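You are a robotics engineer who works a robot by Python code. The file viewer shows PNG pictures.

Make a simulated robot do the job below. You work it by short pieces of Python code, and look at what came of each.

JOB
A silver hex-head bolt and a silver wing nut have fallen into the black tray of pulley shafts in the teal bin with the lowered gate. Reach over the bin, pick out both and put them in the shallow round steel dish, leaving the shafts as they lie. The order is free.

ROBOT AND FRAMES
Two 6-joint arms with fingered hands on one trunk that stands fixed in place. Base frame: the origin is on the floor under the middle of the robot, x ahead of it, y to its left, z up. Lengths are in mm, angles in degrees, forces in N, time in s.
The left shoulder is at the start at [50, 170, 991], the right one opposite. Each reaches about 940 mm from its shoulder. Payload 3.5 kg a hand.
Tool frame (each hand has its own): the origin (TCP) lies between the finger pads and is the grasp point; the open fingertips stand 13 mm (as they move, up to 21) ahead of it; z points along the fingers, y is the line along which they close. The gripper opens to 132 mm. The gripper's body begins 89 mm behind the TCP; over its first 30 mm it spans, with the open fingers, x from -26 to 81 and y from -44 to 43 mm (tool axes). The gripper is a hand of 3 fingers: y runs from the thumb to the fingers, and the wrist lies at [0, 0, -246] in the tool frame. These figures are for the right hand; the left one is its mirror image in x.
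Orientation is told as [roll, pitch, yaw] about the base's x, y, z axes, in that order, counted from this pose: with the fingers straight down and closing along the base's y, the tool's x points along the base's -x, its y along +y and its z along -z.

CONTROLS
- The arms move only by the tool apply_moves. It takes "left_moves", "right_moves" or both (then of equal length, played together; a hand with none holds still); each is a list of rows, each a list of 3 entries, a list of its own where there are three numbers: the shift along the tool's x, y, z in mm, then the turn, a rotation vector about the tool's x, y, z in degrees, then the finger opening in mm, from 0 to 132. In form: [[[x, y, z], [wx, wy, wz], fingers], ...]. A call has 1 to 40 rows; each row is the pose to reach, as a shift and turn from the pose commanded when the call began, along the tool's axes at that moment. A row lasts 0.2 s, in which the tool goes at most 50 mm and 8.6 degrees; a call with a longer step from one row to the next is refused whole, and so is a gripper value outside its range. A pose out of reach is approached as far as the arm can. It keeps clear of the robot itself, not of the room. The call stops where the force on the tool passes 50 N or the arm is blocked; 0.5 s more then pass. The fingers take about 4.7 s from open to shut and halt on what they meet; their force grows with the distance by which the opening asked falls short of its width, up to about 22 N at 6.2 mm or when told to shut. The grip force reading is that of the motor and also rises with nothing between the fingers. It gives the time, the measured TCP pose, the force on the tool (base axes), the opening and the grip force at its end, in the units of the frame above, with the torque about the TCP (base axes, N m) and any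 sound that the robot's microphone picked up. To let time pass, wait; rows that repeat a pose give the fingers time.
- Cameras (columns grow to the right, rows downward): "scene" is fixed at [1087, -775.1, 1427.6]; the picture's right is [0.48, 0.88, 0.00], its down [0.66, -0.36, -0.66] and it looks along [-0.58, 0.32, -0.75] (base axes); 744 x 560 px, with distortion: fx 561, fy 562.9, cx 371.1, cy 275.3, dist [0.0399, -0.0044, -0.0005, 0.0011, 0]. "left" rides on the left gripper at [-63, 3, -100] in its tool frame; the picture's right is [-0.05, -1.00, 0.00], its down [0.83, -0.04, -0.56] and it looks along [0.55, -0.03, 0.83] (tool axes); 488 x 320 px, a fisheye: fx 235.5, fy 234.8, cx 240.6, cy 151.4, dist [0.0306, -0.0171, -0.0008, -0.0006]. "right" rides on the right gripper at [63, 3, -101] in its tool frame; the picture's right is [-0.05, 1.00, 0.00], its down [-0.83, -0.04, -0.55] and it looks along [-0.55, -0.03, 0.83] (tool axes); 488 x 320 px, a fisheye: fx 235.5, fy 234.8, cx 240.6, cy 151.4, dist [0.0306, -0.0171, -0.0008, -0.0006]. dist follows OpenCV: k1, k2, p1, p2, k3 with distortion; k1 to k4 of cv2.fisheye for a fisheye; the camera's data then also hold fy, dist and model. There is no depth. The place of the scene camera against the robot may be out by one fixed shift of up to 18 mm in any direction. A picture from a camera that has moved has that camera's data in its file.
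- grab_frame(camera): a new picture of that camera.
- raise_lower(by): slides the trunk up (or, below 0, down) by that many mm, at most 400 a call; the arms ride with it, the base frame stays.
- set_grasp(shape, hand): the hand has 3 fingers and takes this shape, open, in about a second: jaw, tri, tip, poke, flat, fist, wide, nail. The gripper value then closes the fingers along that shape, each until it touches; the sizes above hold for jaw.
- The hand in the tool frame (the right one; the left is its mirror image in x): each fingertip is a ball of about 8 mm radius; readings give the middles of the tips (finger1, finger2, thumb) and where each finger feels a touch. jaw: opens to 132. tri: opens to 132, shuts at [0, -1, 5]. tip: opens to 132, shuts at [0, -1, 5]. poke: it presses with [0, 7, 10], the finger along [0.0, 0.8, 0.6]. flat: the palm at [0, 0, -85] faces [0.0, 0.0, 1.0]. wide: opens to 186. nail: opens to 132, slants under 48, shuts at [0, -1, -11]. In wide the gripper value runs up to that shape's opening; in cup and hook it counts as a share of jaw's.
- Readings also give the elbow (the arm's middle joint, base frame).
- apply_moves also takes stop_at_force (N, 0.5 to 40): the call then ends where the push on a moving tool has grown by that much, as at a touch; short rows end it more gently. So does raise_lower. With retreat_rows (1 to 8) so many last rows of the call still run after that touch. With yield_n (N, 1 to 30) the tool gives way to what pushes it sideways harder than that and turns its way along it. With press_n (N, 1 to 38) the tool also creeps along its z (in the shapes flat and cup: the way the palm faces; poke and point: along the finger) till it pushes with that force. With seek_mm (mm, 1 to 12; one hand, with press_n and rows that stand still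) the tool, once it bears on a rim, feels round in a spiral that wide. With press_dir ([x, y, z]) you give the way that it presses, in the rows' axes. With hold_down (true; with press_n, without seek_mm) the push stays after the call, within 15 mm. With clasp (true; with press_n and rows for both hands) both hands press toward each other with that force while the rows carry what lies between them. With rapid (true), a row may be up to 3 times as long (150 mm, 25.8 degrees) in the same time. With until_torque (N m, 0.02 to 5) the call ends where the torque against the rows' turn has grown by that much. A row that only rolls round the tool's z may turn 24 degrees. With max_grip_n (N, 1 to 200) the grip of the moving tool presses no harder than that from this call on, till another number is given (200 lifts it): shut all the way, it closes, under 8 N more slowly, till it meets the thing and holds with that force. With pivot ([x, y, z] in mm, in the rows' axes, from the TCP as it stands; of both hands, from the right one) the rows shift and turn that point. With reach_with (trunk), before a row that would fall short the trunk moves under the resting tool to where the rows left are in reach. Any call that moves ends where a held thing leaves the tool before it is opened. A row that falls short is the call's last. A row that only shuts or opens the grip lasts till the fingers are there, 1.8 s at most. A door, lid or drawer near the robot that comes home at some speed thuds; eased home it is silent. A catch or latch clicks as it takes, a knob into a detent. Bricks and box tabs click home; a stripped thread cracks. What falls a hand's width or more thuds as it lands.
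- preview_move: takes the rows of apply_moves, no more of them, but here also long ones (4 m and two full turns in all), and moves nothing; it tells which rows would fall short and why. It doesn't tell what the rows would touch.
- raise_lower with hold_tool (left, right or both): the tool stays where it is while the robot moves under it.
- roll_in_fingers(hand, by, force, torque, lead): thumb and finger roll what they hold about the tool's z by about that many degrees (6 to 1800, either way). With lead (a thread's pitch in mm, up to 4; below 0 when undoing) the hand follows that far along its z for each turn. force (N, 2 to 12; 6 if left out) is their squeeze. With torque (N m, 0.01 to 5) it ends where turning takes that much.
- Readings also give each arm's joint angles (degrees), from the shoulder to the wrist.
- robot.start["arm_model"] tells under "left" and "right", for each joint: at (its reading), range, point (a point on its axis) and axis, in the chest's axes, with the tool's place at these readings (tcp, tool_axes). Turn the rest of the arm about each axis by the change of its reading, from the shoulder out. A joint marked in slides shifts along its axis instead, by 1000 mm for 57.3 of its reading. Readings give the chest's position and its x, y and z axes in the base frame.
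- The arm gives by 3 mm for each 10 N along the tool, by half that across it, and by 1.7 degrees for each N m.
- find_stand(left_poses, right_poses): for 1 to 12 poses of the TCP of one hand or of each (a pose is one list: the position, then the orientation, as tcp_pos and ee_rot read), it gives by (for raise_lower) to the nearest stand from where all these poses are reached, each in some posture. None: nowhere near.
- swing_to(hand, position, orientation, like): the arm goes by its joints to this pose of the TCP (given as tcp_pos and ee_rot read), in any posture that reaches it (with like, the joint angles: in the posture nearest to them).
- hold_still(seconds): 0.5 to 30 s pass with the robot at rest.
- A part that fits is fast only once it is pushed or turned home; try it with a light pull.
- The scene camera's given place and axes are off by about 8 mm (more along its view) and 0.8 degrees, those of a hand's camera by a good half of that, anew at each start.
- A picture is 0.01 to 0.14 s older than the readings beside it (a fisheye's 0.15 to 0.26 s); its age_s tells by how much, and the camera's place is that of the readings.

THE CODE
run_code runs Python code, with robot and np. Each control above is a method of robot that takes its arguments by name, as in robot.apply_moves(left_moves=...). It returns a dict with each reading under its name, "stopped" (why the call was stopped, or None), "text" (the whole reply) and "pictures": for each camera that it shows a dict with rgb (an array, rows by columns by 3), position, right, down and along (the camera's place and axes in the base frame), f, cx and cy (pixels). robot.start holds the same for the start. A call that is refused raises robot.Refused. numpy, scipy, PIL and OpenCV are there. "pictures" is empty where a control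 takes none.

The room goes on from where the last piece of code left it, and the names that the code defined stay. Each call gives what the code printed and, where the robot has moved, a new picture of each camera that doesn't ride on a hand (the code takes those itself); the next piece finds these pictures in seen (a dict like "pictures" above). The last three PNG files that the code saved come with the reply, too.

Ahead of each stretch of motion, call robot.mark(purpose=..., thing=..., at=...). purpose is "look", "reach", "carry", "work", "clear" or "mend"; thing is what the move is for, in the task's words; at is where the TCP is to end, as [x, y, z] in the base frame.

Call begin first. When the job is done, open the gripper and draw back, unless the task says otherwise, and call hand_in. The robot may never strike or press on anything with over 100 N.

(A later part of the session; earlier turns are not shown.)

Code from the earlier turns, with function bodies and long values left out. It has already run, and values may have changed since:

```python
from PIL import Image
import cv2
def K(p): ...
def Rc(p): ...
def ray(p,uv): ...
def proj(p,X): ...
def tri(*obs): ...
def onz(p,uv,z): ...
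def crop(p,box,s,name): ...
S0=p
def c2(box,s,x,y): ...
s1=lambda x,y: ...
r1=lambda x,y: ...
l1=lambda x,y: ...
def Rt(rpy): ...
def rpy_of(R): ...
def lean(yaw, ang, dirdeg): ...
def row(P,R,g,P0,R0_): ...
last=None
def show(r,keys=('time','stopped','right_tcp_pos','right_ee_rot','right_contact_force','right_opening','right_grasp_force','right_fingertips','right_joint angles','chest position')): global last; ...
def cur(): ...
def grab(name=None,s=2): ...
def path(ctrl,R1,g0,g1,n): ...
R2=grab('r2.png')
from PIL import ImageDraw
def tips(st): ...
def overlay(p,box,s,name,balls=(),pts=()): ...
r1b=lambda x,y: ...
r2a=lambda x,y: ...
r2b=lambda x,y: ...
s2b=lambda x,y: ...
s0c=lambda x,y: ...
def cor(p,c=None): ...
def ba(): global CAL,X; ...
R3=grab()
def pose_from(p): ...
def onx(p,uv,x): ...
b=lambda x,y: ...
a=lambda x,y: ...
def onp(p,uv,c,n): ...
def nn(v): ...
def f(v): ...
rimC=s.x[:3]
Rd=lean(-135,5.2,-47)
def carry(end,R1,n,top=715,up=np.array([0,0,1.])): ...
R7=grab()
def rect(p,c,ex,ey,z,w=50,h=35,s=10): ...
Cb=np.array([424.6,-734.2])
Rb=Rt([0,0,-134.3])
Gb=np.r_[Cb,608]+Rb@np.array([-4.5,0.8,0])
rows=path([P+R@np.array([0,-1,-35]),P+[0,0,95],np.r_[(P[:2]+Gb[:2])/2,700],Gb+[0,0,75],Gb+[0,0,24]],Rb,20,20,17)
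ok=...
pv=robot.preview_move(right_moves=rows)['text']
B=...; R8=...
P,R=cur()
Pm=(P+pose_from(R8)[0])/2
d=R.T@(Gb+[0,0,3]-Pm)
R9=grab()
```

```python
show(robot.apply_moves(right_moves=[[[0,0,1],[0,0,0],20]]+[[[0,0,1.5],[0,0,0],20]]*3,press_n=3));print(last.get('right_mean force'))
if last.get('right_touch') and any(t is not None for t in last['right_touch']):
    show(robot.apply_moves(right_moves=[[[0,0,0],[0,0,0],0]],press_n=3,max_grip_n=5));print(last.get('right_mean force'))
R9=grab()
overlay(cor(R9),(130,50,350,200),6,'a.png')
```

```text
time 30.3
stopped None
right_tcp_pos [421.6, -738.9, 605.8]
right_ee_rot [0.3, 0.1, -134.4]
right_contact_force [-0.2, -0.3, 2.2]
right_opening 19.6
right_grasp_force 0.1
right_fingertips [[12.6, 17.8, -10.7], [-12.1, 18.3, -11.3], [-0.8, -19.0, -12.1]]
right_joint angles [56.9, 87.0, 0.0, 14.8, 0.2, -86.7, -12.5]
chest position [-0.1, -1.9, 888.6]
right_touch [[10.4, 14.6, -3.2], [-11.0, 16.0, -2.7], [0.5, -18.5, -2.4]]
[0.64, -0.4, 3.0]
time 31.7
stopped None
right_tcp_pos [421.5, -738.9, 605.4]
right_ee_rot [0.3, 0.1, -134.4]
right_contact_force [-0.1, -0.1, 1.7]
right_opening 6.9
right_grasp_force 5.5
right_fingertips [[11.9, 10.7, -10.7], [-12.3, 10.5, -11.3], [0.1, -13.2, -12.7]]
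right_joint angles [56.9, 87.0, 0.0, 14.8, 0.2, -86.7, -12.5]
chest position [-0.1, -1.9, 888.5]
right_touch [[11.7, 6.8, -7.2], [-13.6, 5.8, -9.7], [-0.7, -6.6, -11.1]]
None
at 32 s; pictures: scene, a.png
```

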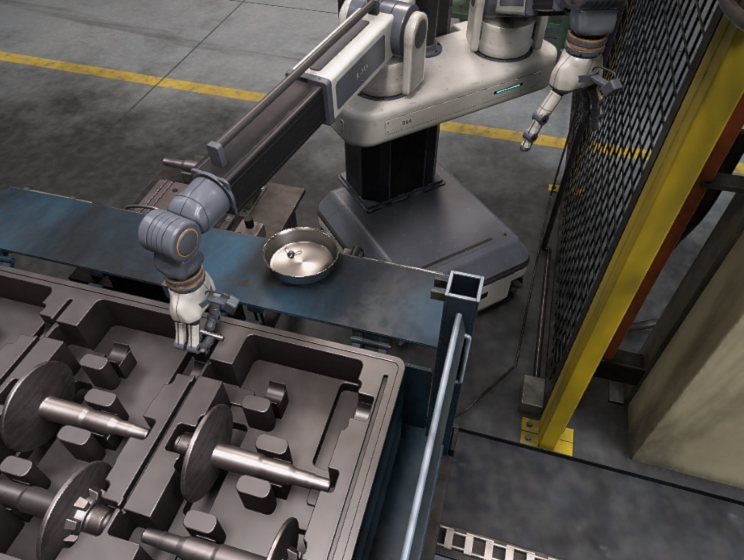

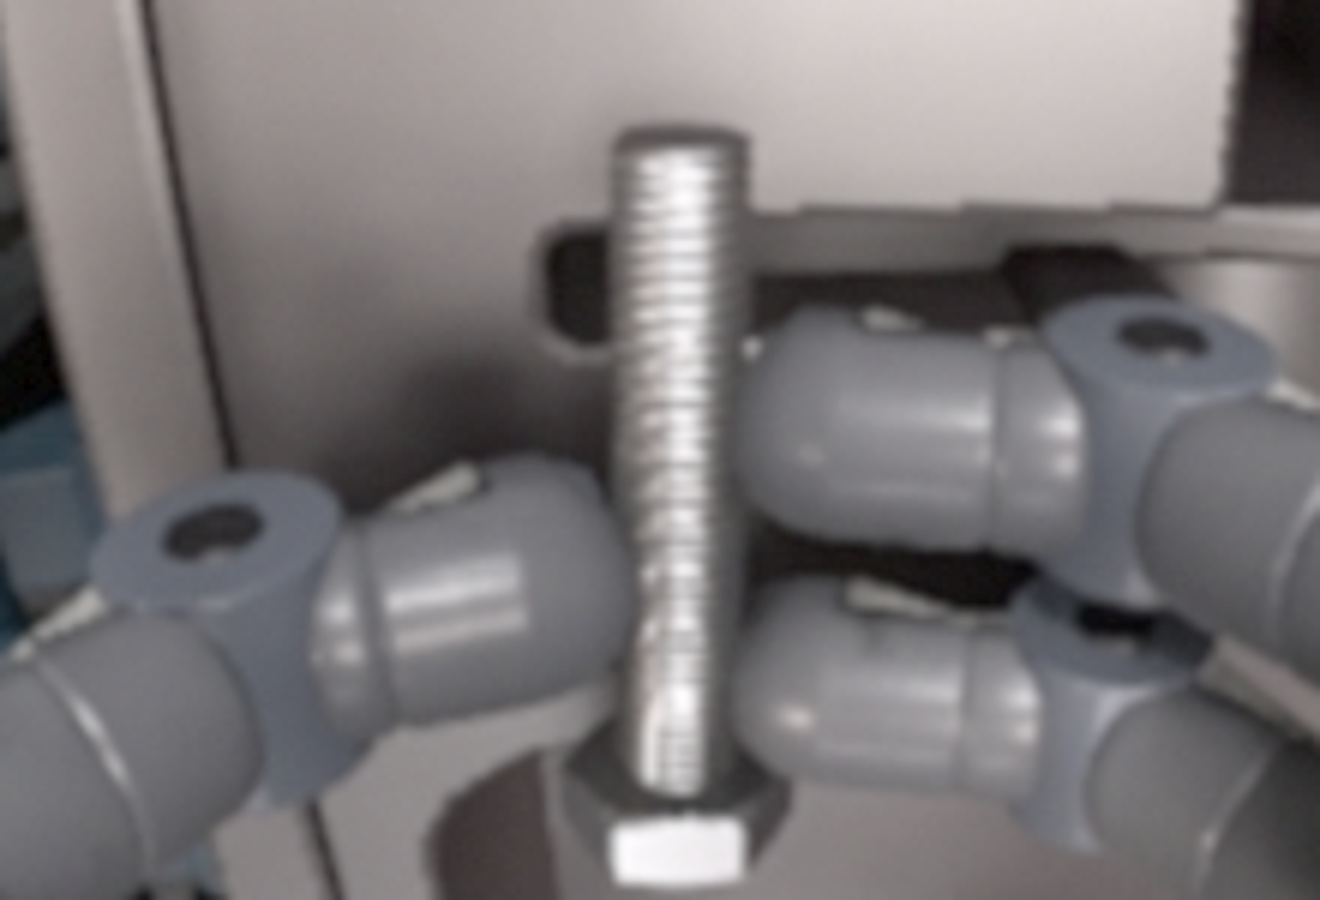

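```python
Sx=seen['scene'];Dc=np.array([331,-514.8,604.])
rect(Sx,Dc,Rd[:,0],Rd[:,1],Dc[2],w=80,h=70,s=6).save('a.png')
P,R=cur()
for ln in (5.2,4,3):
    print(robot.preview_move(right_moves=[row(Dc+Rd@np.array([20,5,-60]),lean(-135,ln,-47),0,P,R),row(Dc+Rd@np.array([20,5,2]),lean(-135,ln,-47),0,P,R)])['text'])
```

```text
right hand would fall short: row 1 (row 1: joint 3 at its end (1 is at the shoulder); short by 6.0 mm and 0.0 degrees; another posture of the arm reaches the last pose; with reach_with the robot looks for a place from which the rows are in reach)
right fingertips at the last pose, as now bent (base frame): [[364.0, -502.0, 615.0], [347.0, -519.0, 615.0], [339.0, -494.0, 615.0]]
every row is in reach
right fingertips at the last pose, as now bent (base frame): [[364.0, -503.0, 615.0], [347.0, -519.0, 615.0], [339.0, -494.0, 615.0]]
every row is in reach
right fingertips at the last pose, as now bent (base frame): [[365.0, -503.0, 615.0], [347.0, -519.0, 615.0], [339.0, -494.0, 615.0]]
at 32 s; pictures: scene, a.png
```

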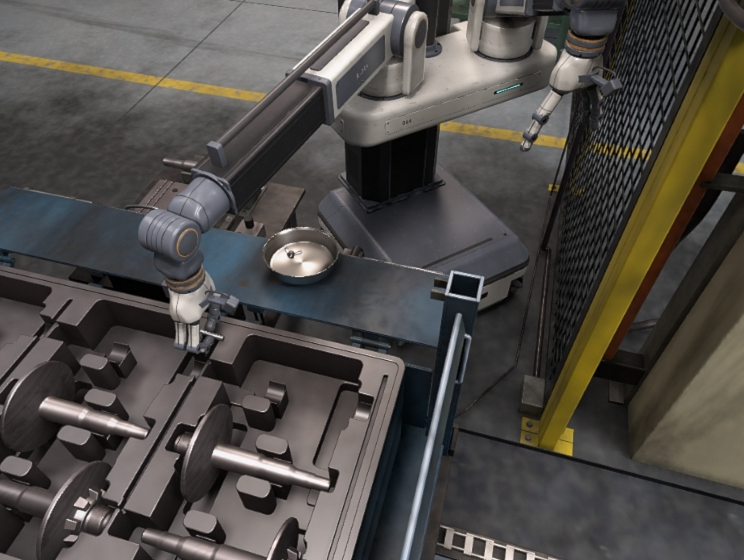

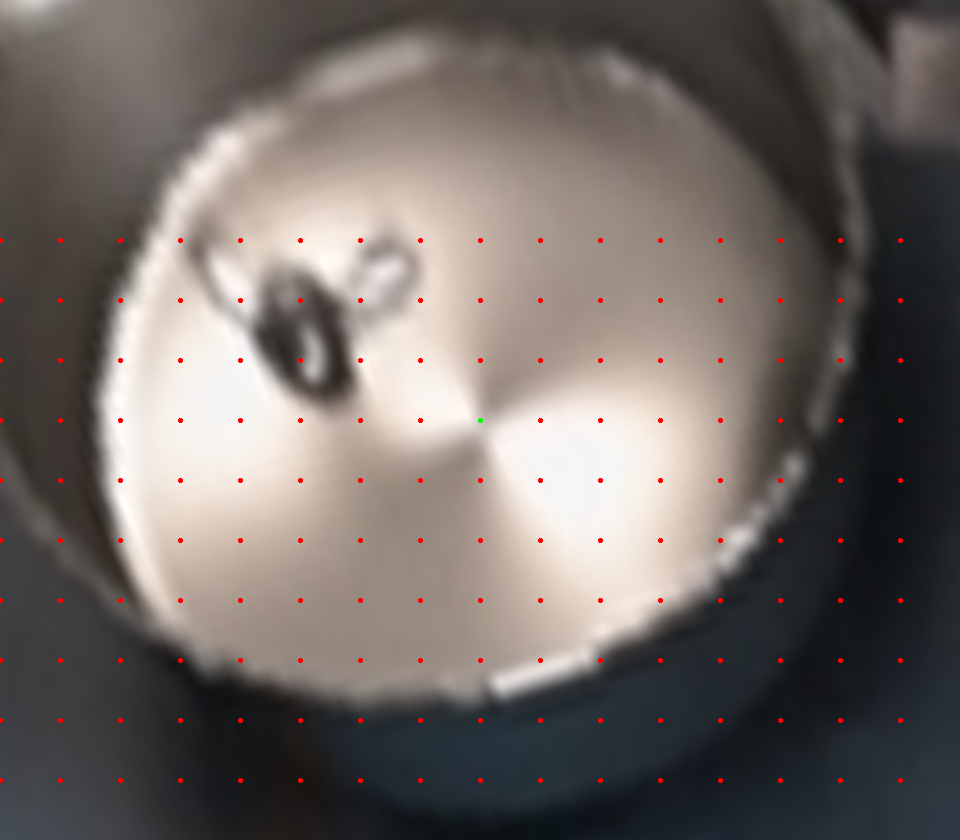

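```python
Db=Dc+Rd@np.array([16,3,0]);Rd2=lean(-135,4,-47)
rows=carry(Db+[0,0,11],Rd2,17)
P0,Ra=cur();ok=True
for r_ in rows:
    Pw=P0+Ra@r_[0];dd=np.linalg.norm((Pw-rimC)[:2])
    if 32<dd<140 and Pw[2]<655: ok=False
pv=robot.preview_move(right_moves=rows)['text'];print(pv,ok)
if ok and 'every row' in pv:
    robot.mark(purpose='carry',thing='silver hex-head bolt',at=Db.round(1).tolist())
    show(robot.apply_moves(right_moves=rows))
    R6=grab('r.png');S6=robot.grab_frame(camera='scene')['pictures']['scene']
    overlay(cor(S6),(245,200,355,300),10,'b.png')
```

```text
every row is in reach
right fingertips at the last pose, as now bent (base frame): [[360.0, -504.0, 628.0], [342.0, -520.0, 628.0], [335.0, -495.0, 628.0]] True
time 36.3
stopped None
right_tcp_pos [344.6, -505.3, 615.5]
right_ee_rot [3.7, 0.1, -134.6]
right_contact_force [-0.3, 0.0, 0.2]
right_opening 6.8
right_grasp_force 4.4
right_fingertips [[11.7, 10.2, -10.8], [-12.3, 10.5, -11.3], [0.3, -12.2, -12.2]]
right_joint angles [48.9, 86.4, 0.0, 0.6, 0.3, -82.8, -4.2]
chest position [-0.1, -1.8, 888.5]
right_touch [[11.8, 4.3, -9.6], [-14.2, 5.1, -11.3], [0.4, -5.9, -11.9]]
at 36 s; pictures: scene, r.png, b.png
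```

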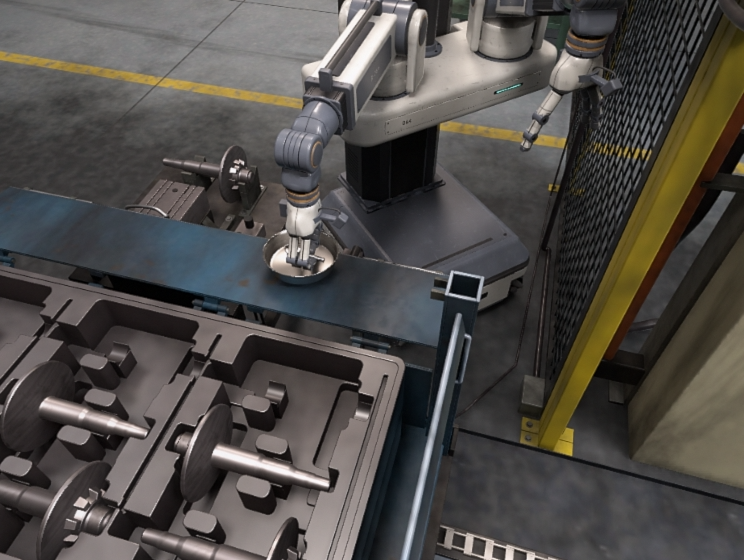

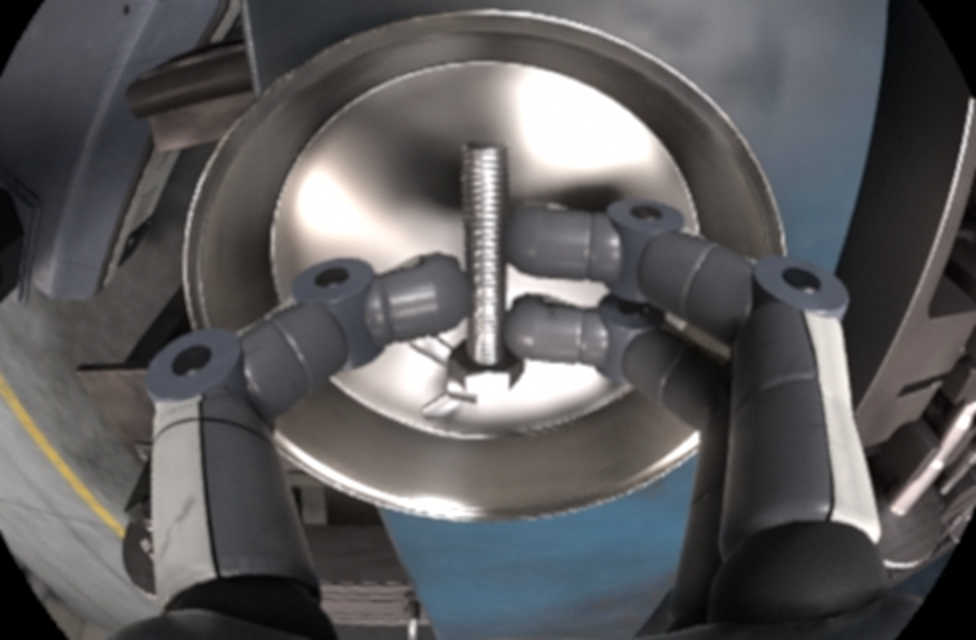

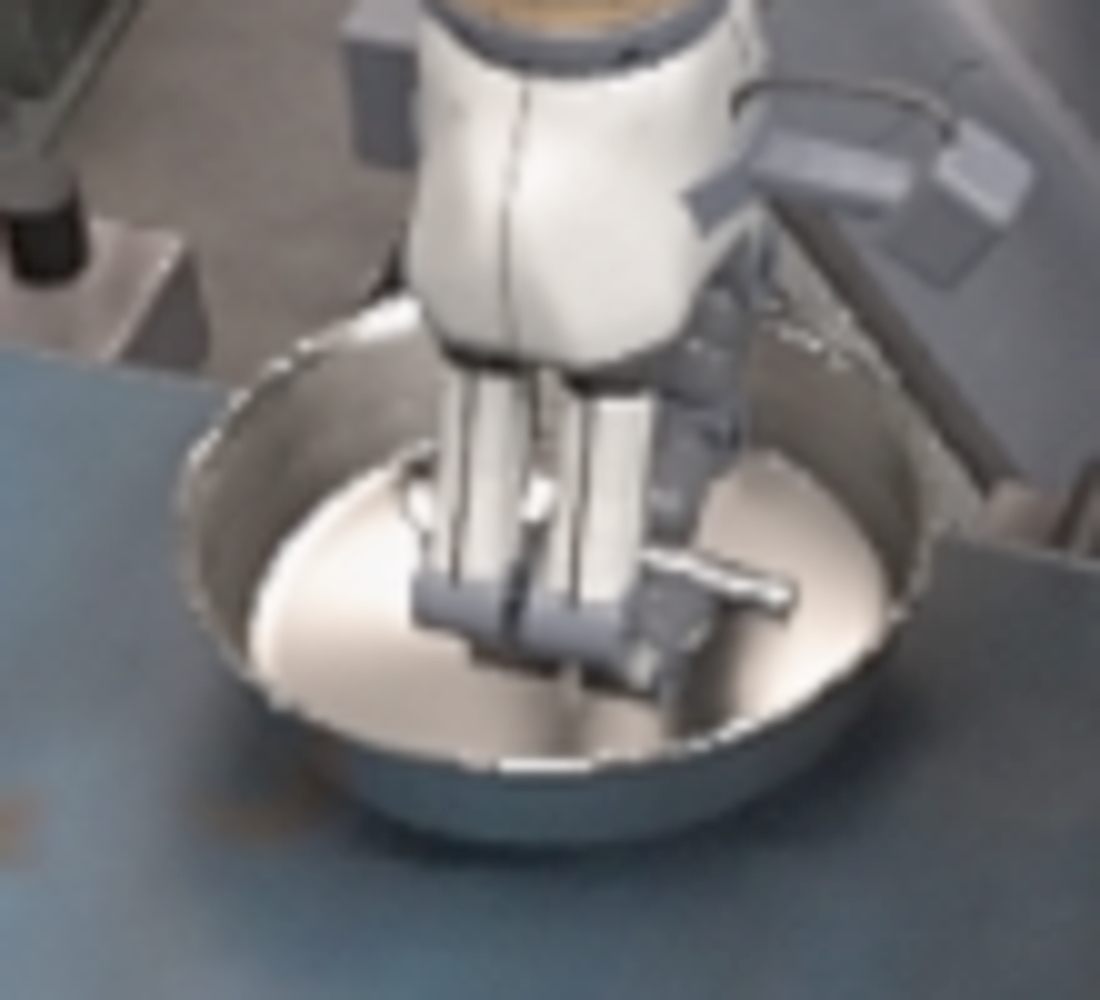

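```python
show(robot.apply_moves(right_moves=[[[0,0,z],[0,0,0],0] for z in (4.5,8.5,11,12.5,14,15)],stop_at_force=2.5))
P,R=cur()
if P[2]<608:
    robot.mark(purpose='clear',thing='silver hex-head bolt',at=[330,-530,770])
    show(robot.apply_moves(right_moves=[[[0,0,-0.7],[0,0,0],19],[[0,0,-1],[0,0,0],19]]))
R6=grab('r.png')
```

```text
time 38.2
stopped stopped in row 6 (right hand): the force on the tool changed by as much as was asked; the commanded pose now lies on the row's line, as far along as the tool got
right_tcp_pos [345.4, -505.8, 603.8]
right_ee_rot [3.7, 0.1, -134.6]
right_contact_force [-0.4, -1.1, 1.6]
right_opening 6.8
right_grasp_force 5.1
right_fingertips [[11.7, 10.2, -10.8], [-12.3, 10.5, -11.3], [0.3, -12.2, -12.2]]
right_joint angles [48.9, 84.7, 0.0, 0.7, 0.3, -81.0, -4.2]
chest position [-0.1, -1.8, 888.5]
right_touch [[12.0, 6.0, -8.1], [-14.4, 5.3, -9.4], [-0.2, -5.9, -12.4]]
time 39.8
stopped None
right_tcp_pos [344.9, -505.3, 603.4]
right_ee_rot [3.7, 0.1, -134.6]
right_contact_force [0.0, 0.0, -0.5]
right_opening 17.8
right_grasp_force 0.0
right_fingertips [[11.9, 16.6, -11.3], [-12.3, 16.8, -10.6], [0.0, -19.4, -11.6]]
right_joint angles [48.8, 84.8, 0.0, 0.7, 0.3, -81.2, -4.1]
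chest position [-0.1, -1.8, 888.5]
at 40 s; pictures: scene, r.png
```

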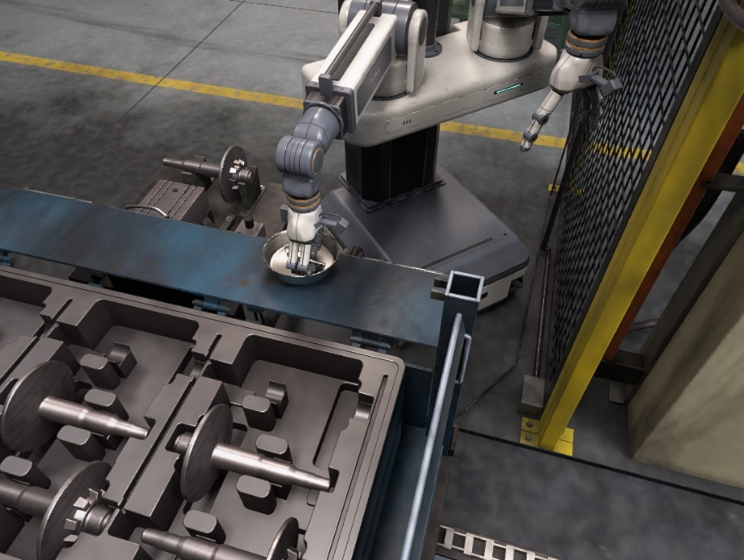

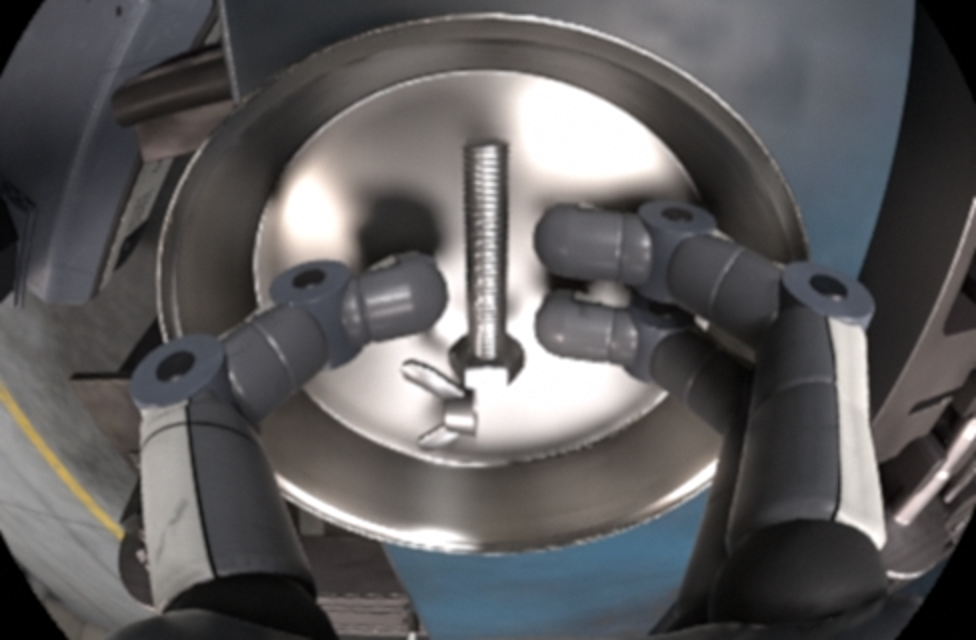

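```python
P,R=cur();E=[300,-555,790]
robot.mark(purpose='clear',thing='silver hex-head bolt',at=E)
rows=path([P+[0,0,70],P+[0,0,150],E],Rt([0,0,-134.6]),19,19,14)
g=19
for r_ in rows:
    if (P+R@r_[0])[2]>650: g=min(132,g+7)
    r_[2]=g
pv=robot.preview_move(right_moves=rows)['text'];print(pv)
if 'every row' in pv:
    show(robot.apply_moves(right_moves=rows))
grab('r.png');Sf=robot.grab_frame(camera='scene')['pictures']['scene']
crop(Sf,(245,210,355,300),8,'a.png')
Image.fromarray(np.clip(np.abs(Sf['rgb'].astype(int)-S0['rgb'])*3,0,255).astype(np.uint8)).save('d.png')
```

```text
every row is in reach
right fingertips at the last pose, as now bent (base frame): [[321.0, -558.0, 802.0], [304.0, -575.0, 802.0], [287.0, -541.0, 803.0]]
time 43.7
stopped None
right_tcp_pos [300.6, -555.2, 791.0]
right_ee_rot [0.4, -0.5, -134.9]
right_contact_force [0.9, -0.5, 0.2]
right_opening 96.1
right_grasp_force 0.0
right_fingertips [[12.2, 56.4, 6.5], [-11.6, 56.2, 6.4], [0.4, -57.0, 4.1]]
right_joint angles [56.8, 108.0, 0.0, 3.4, -0.3, -107.5, -12.0]
chest position [-0.1, -1.9, 888.5]
at 44 s; pictures: scene, r.png, a.png, d.png
```

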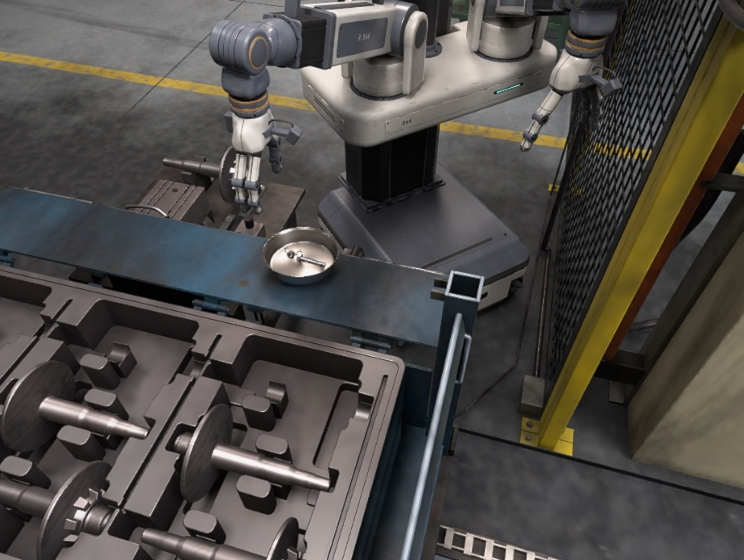

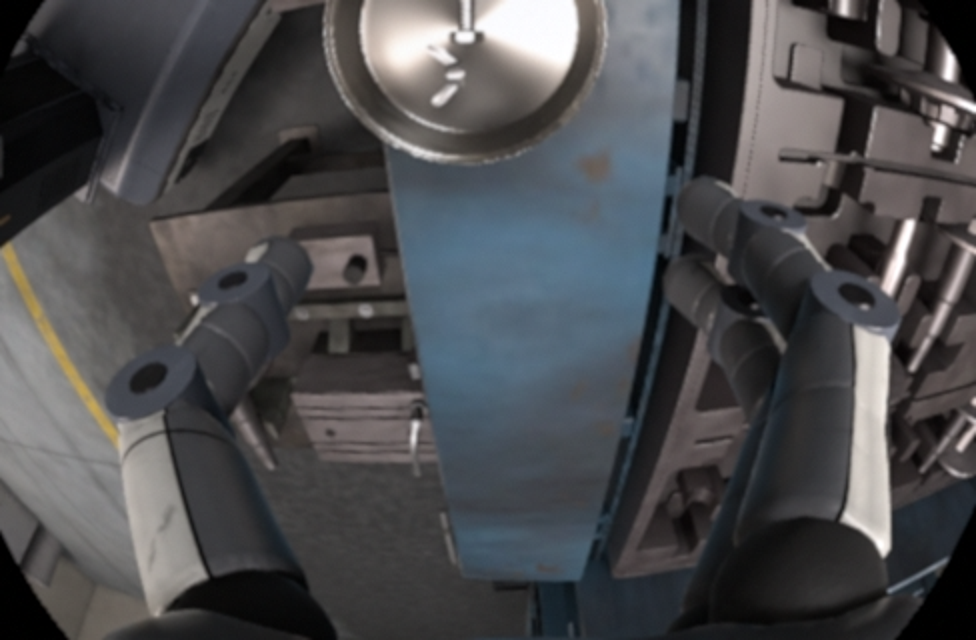

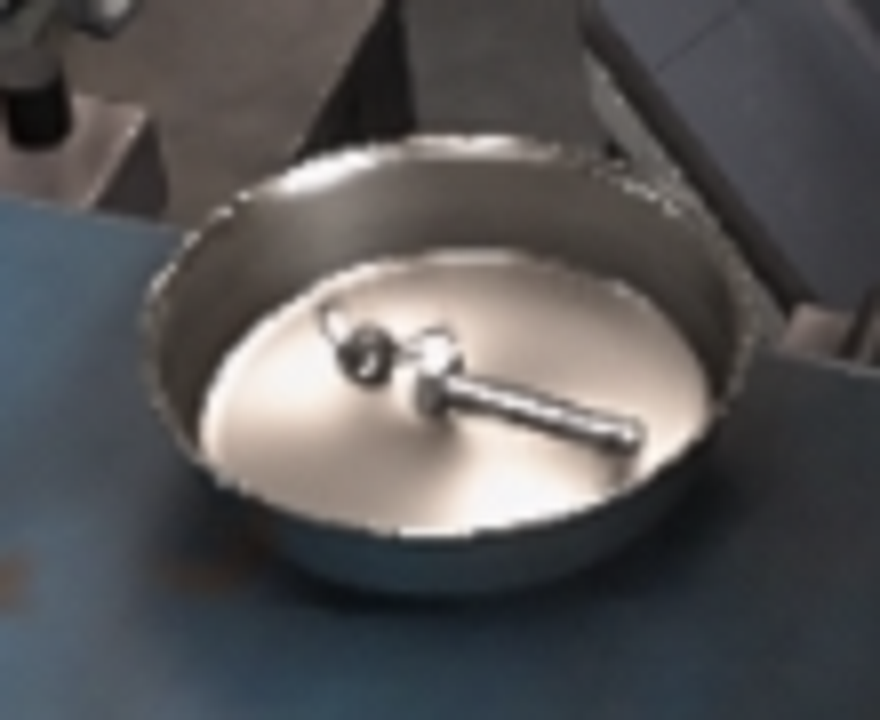

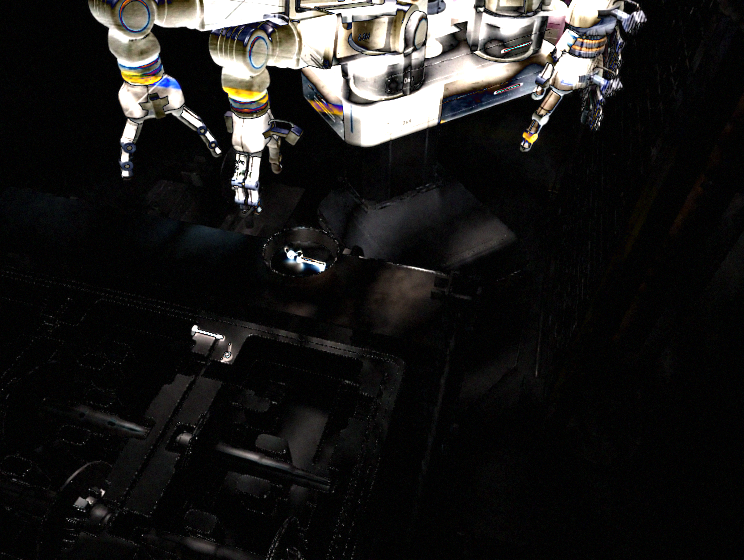

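Request:
hand_in()

```text
Handed in.
```

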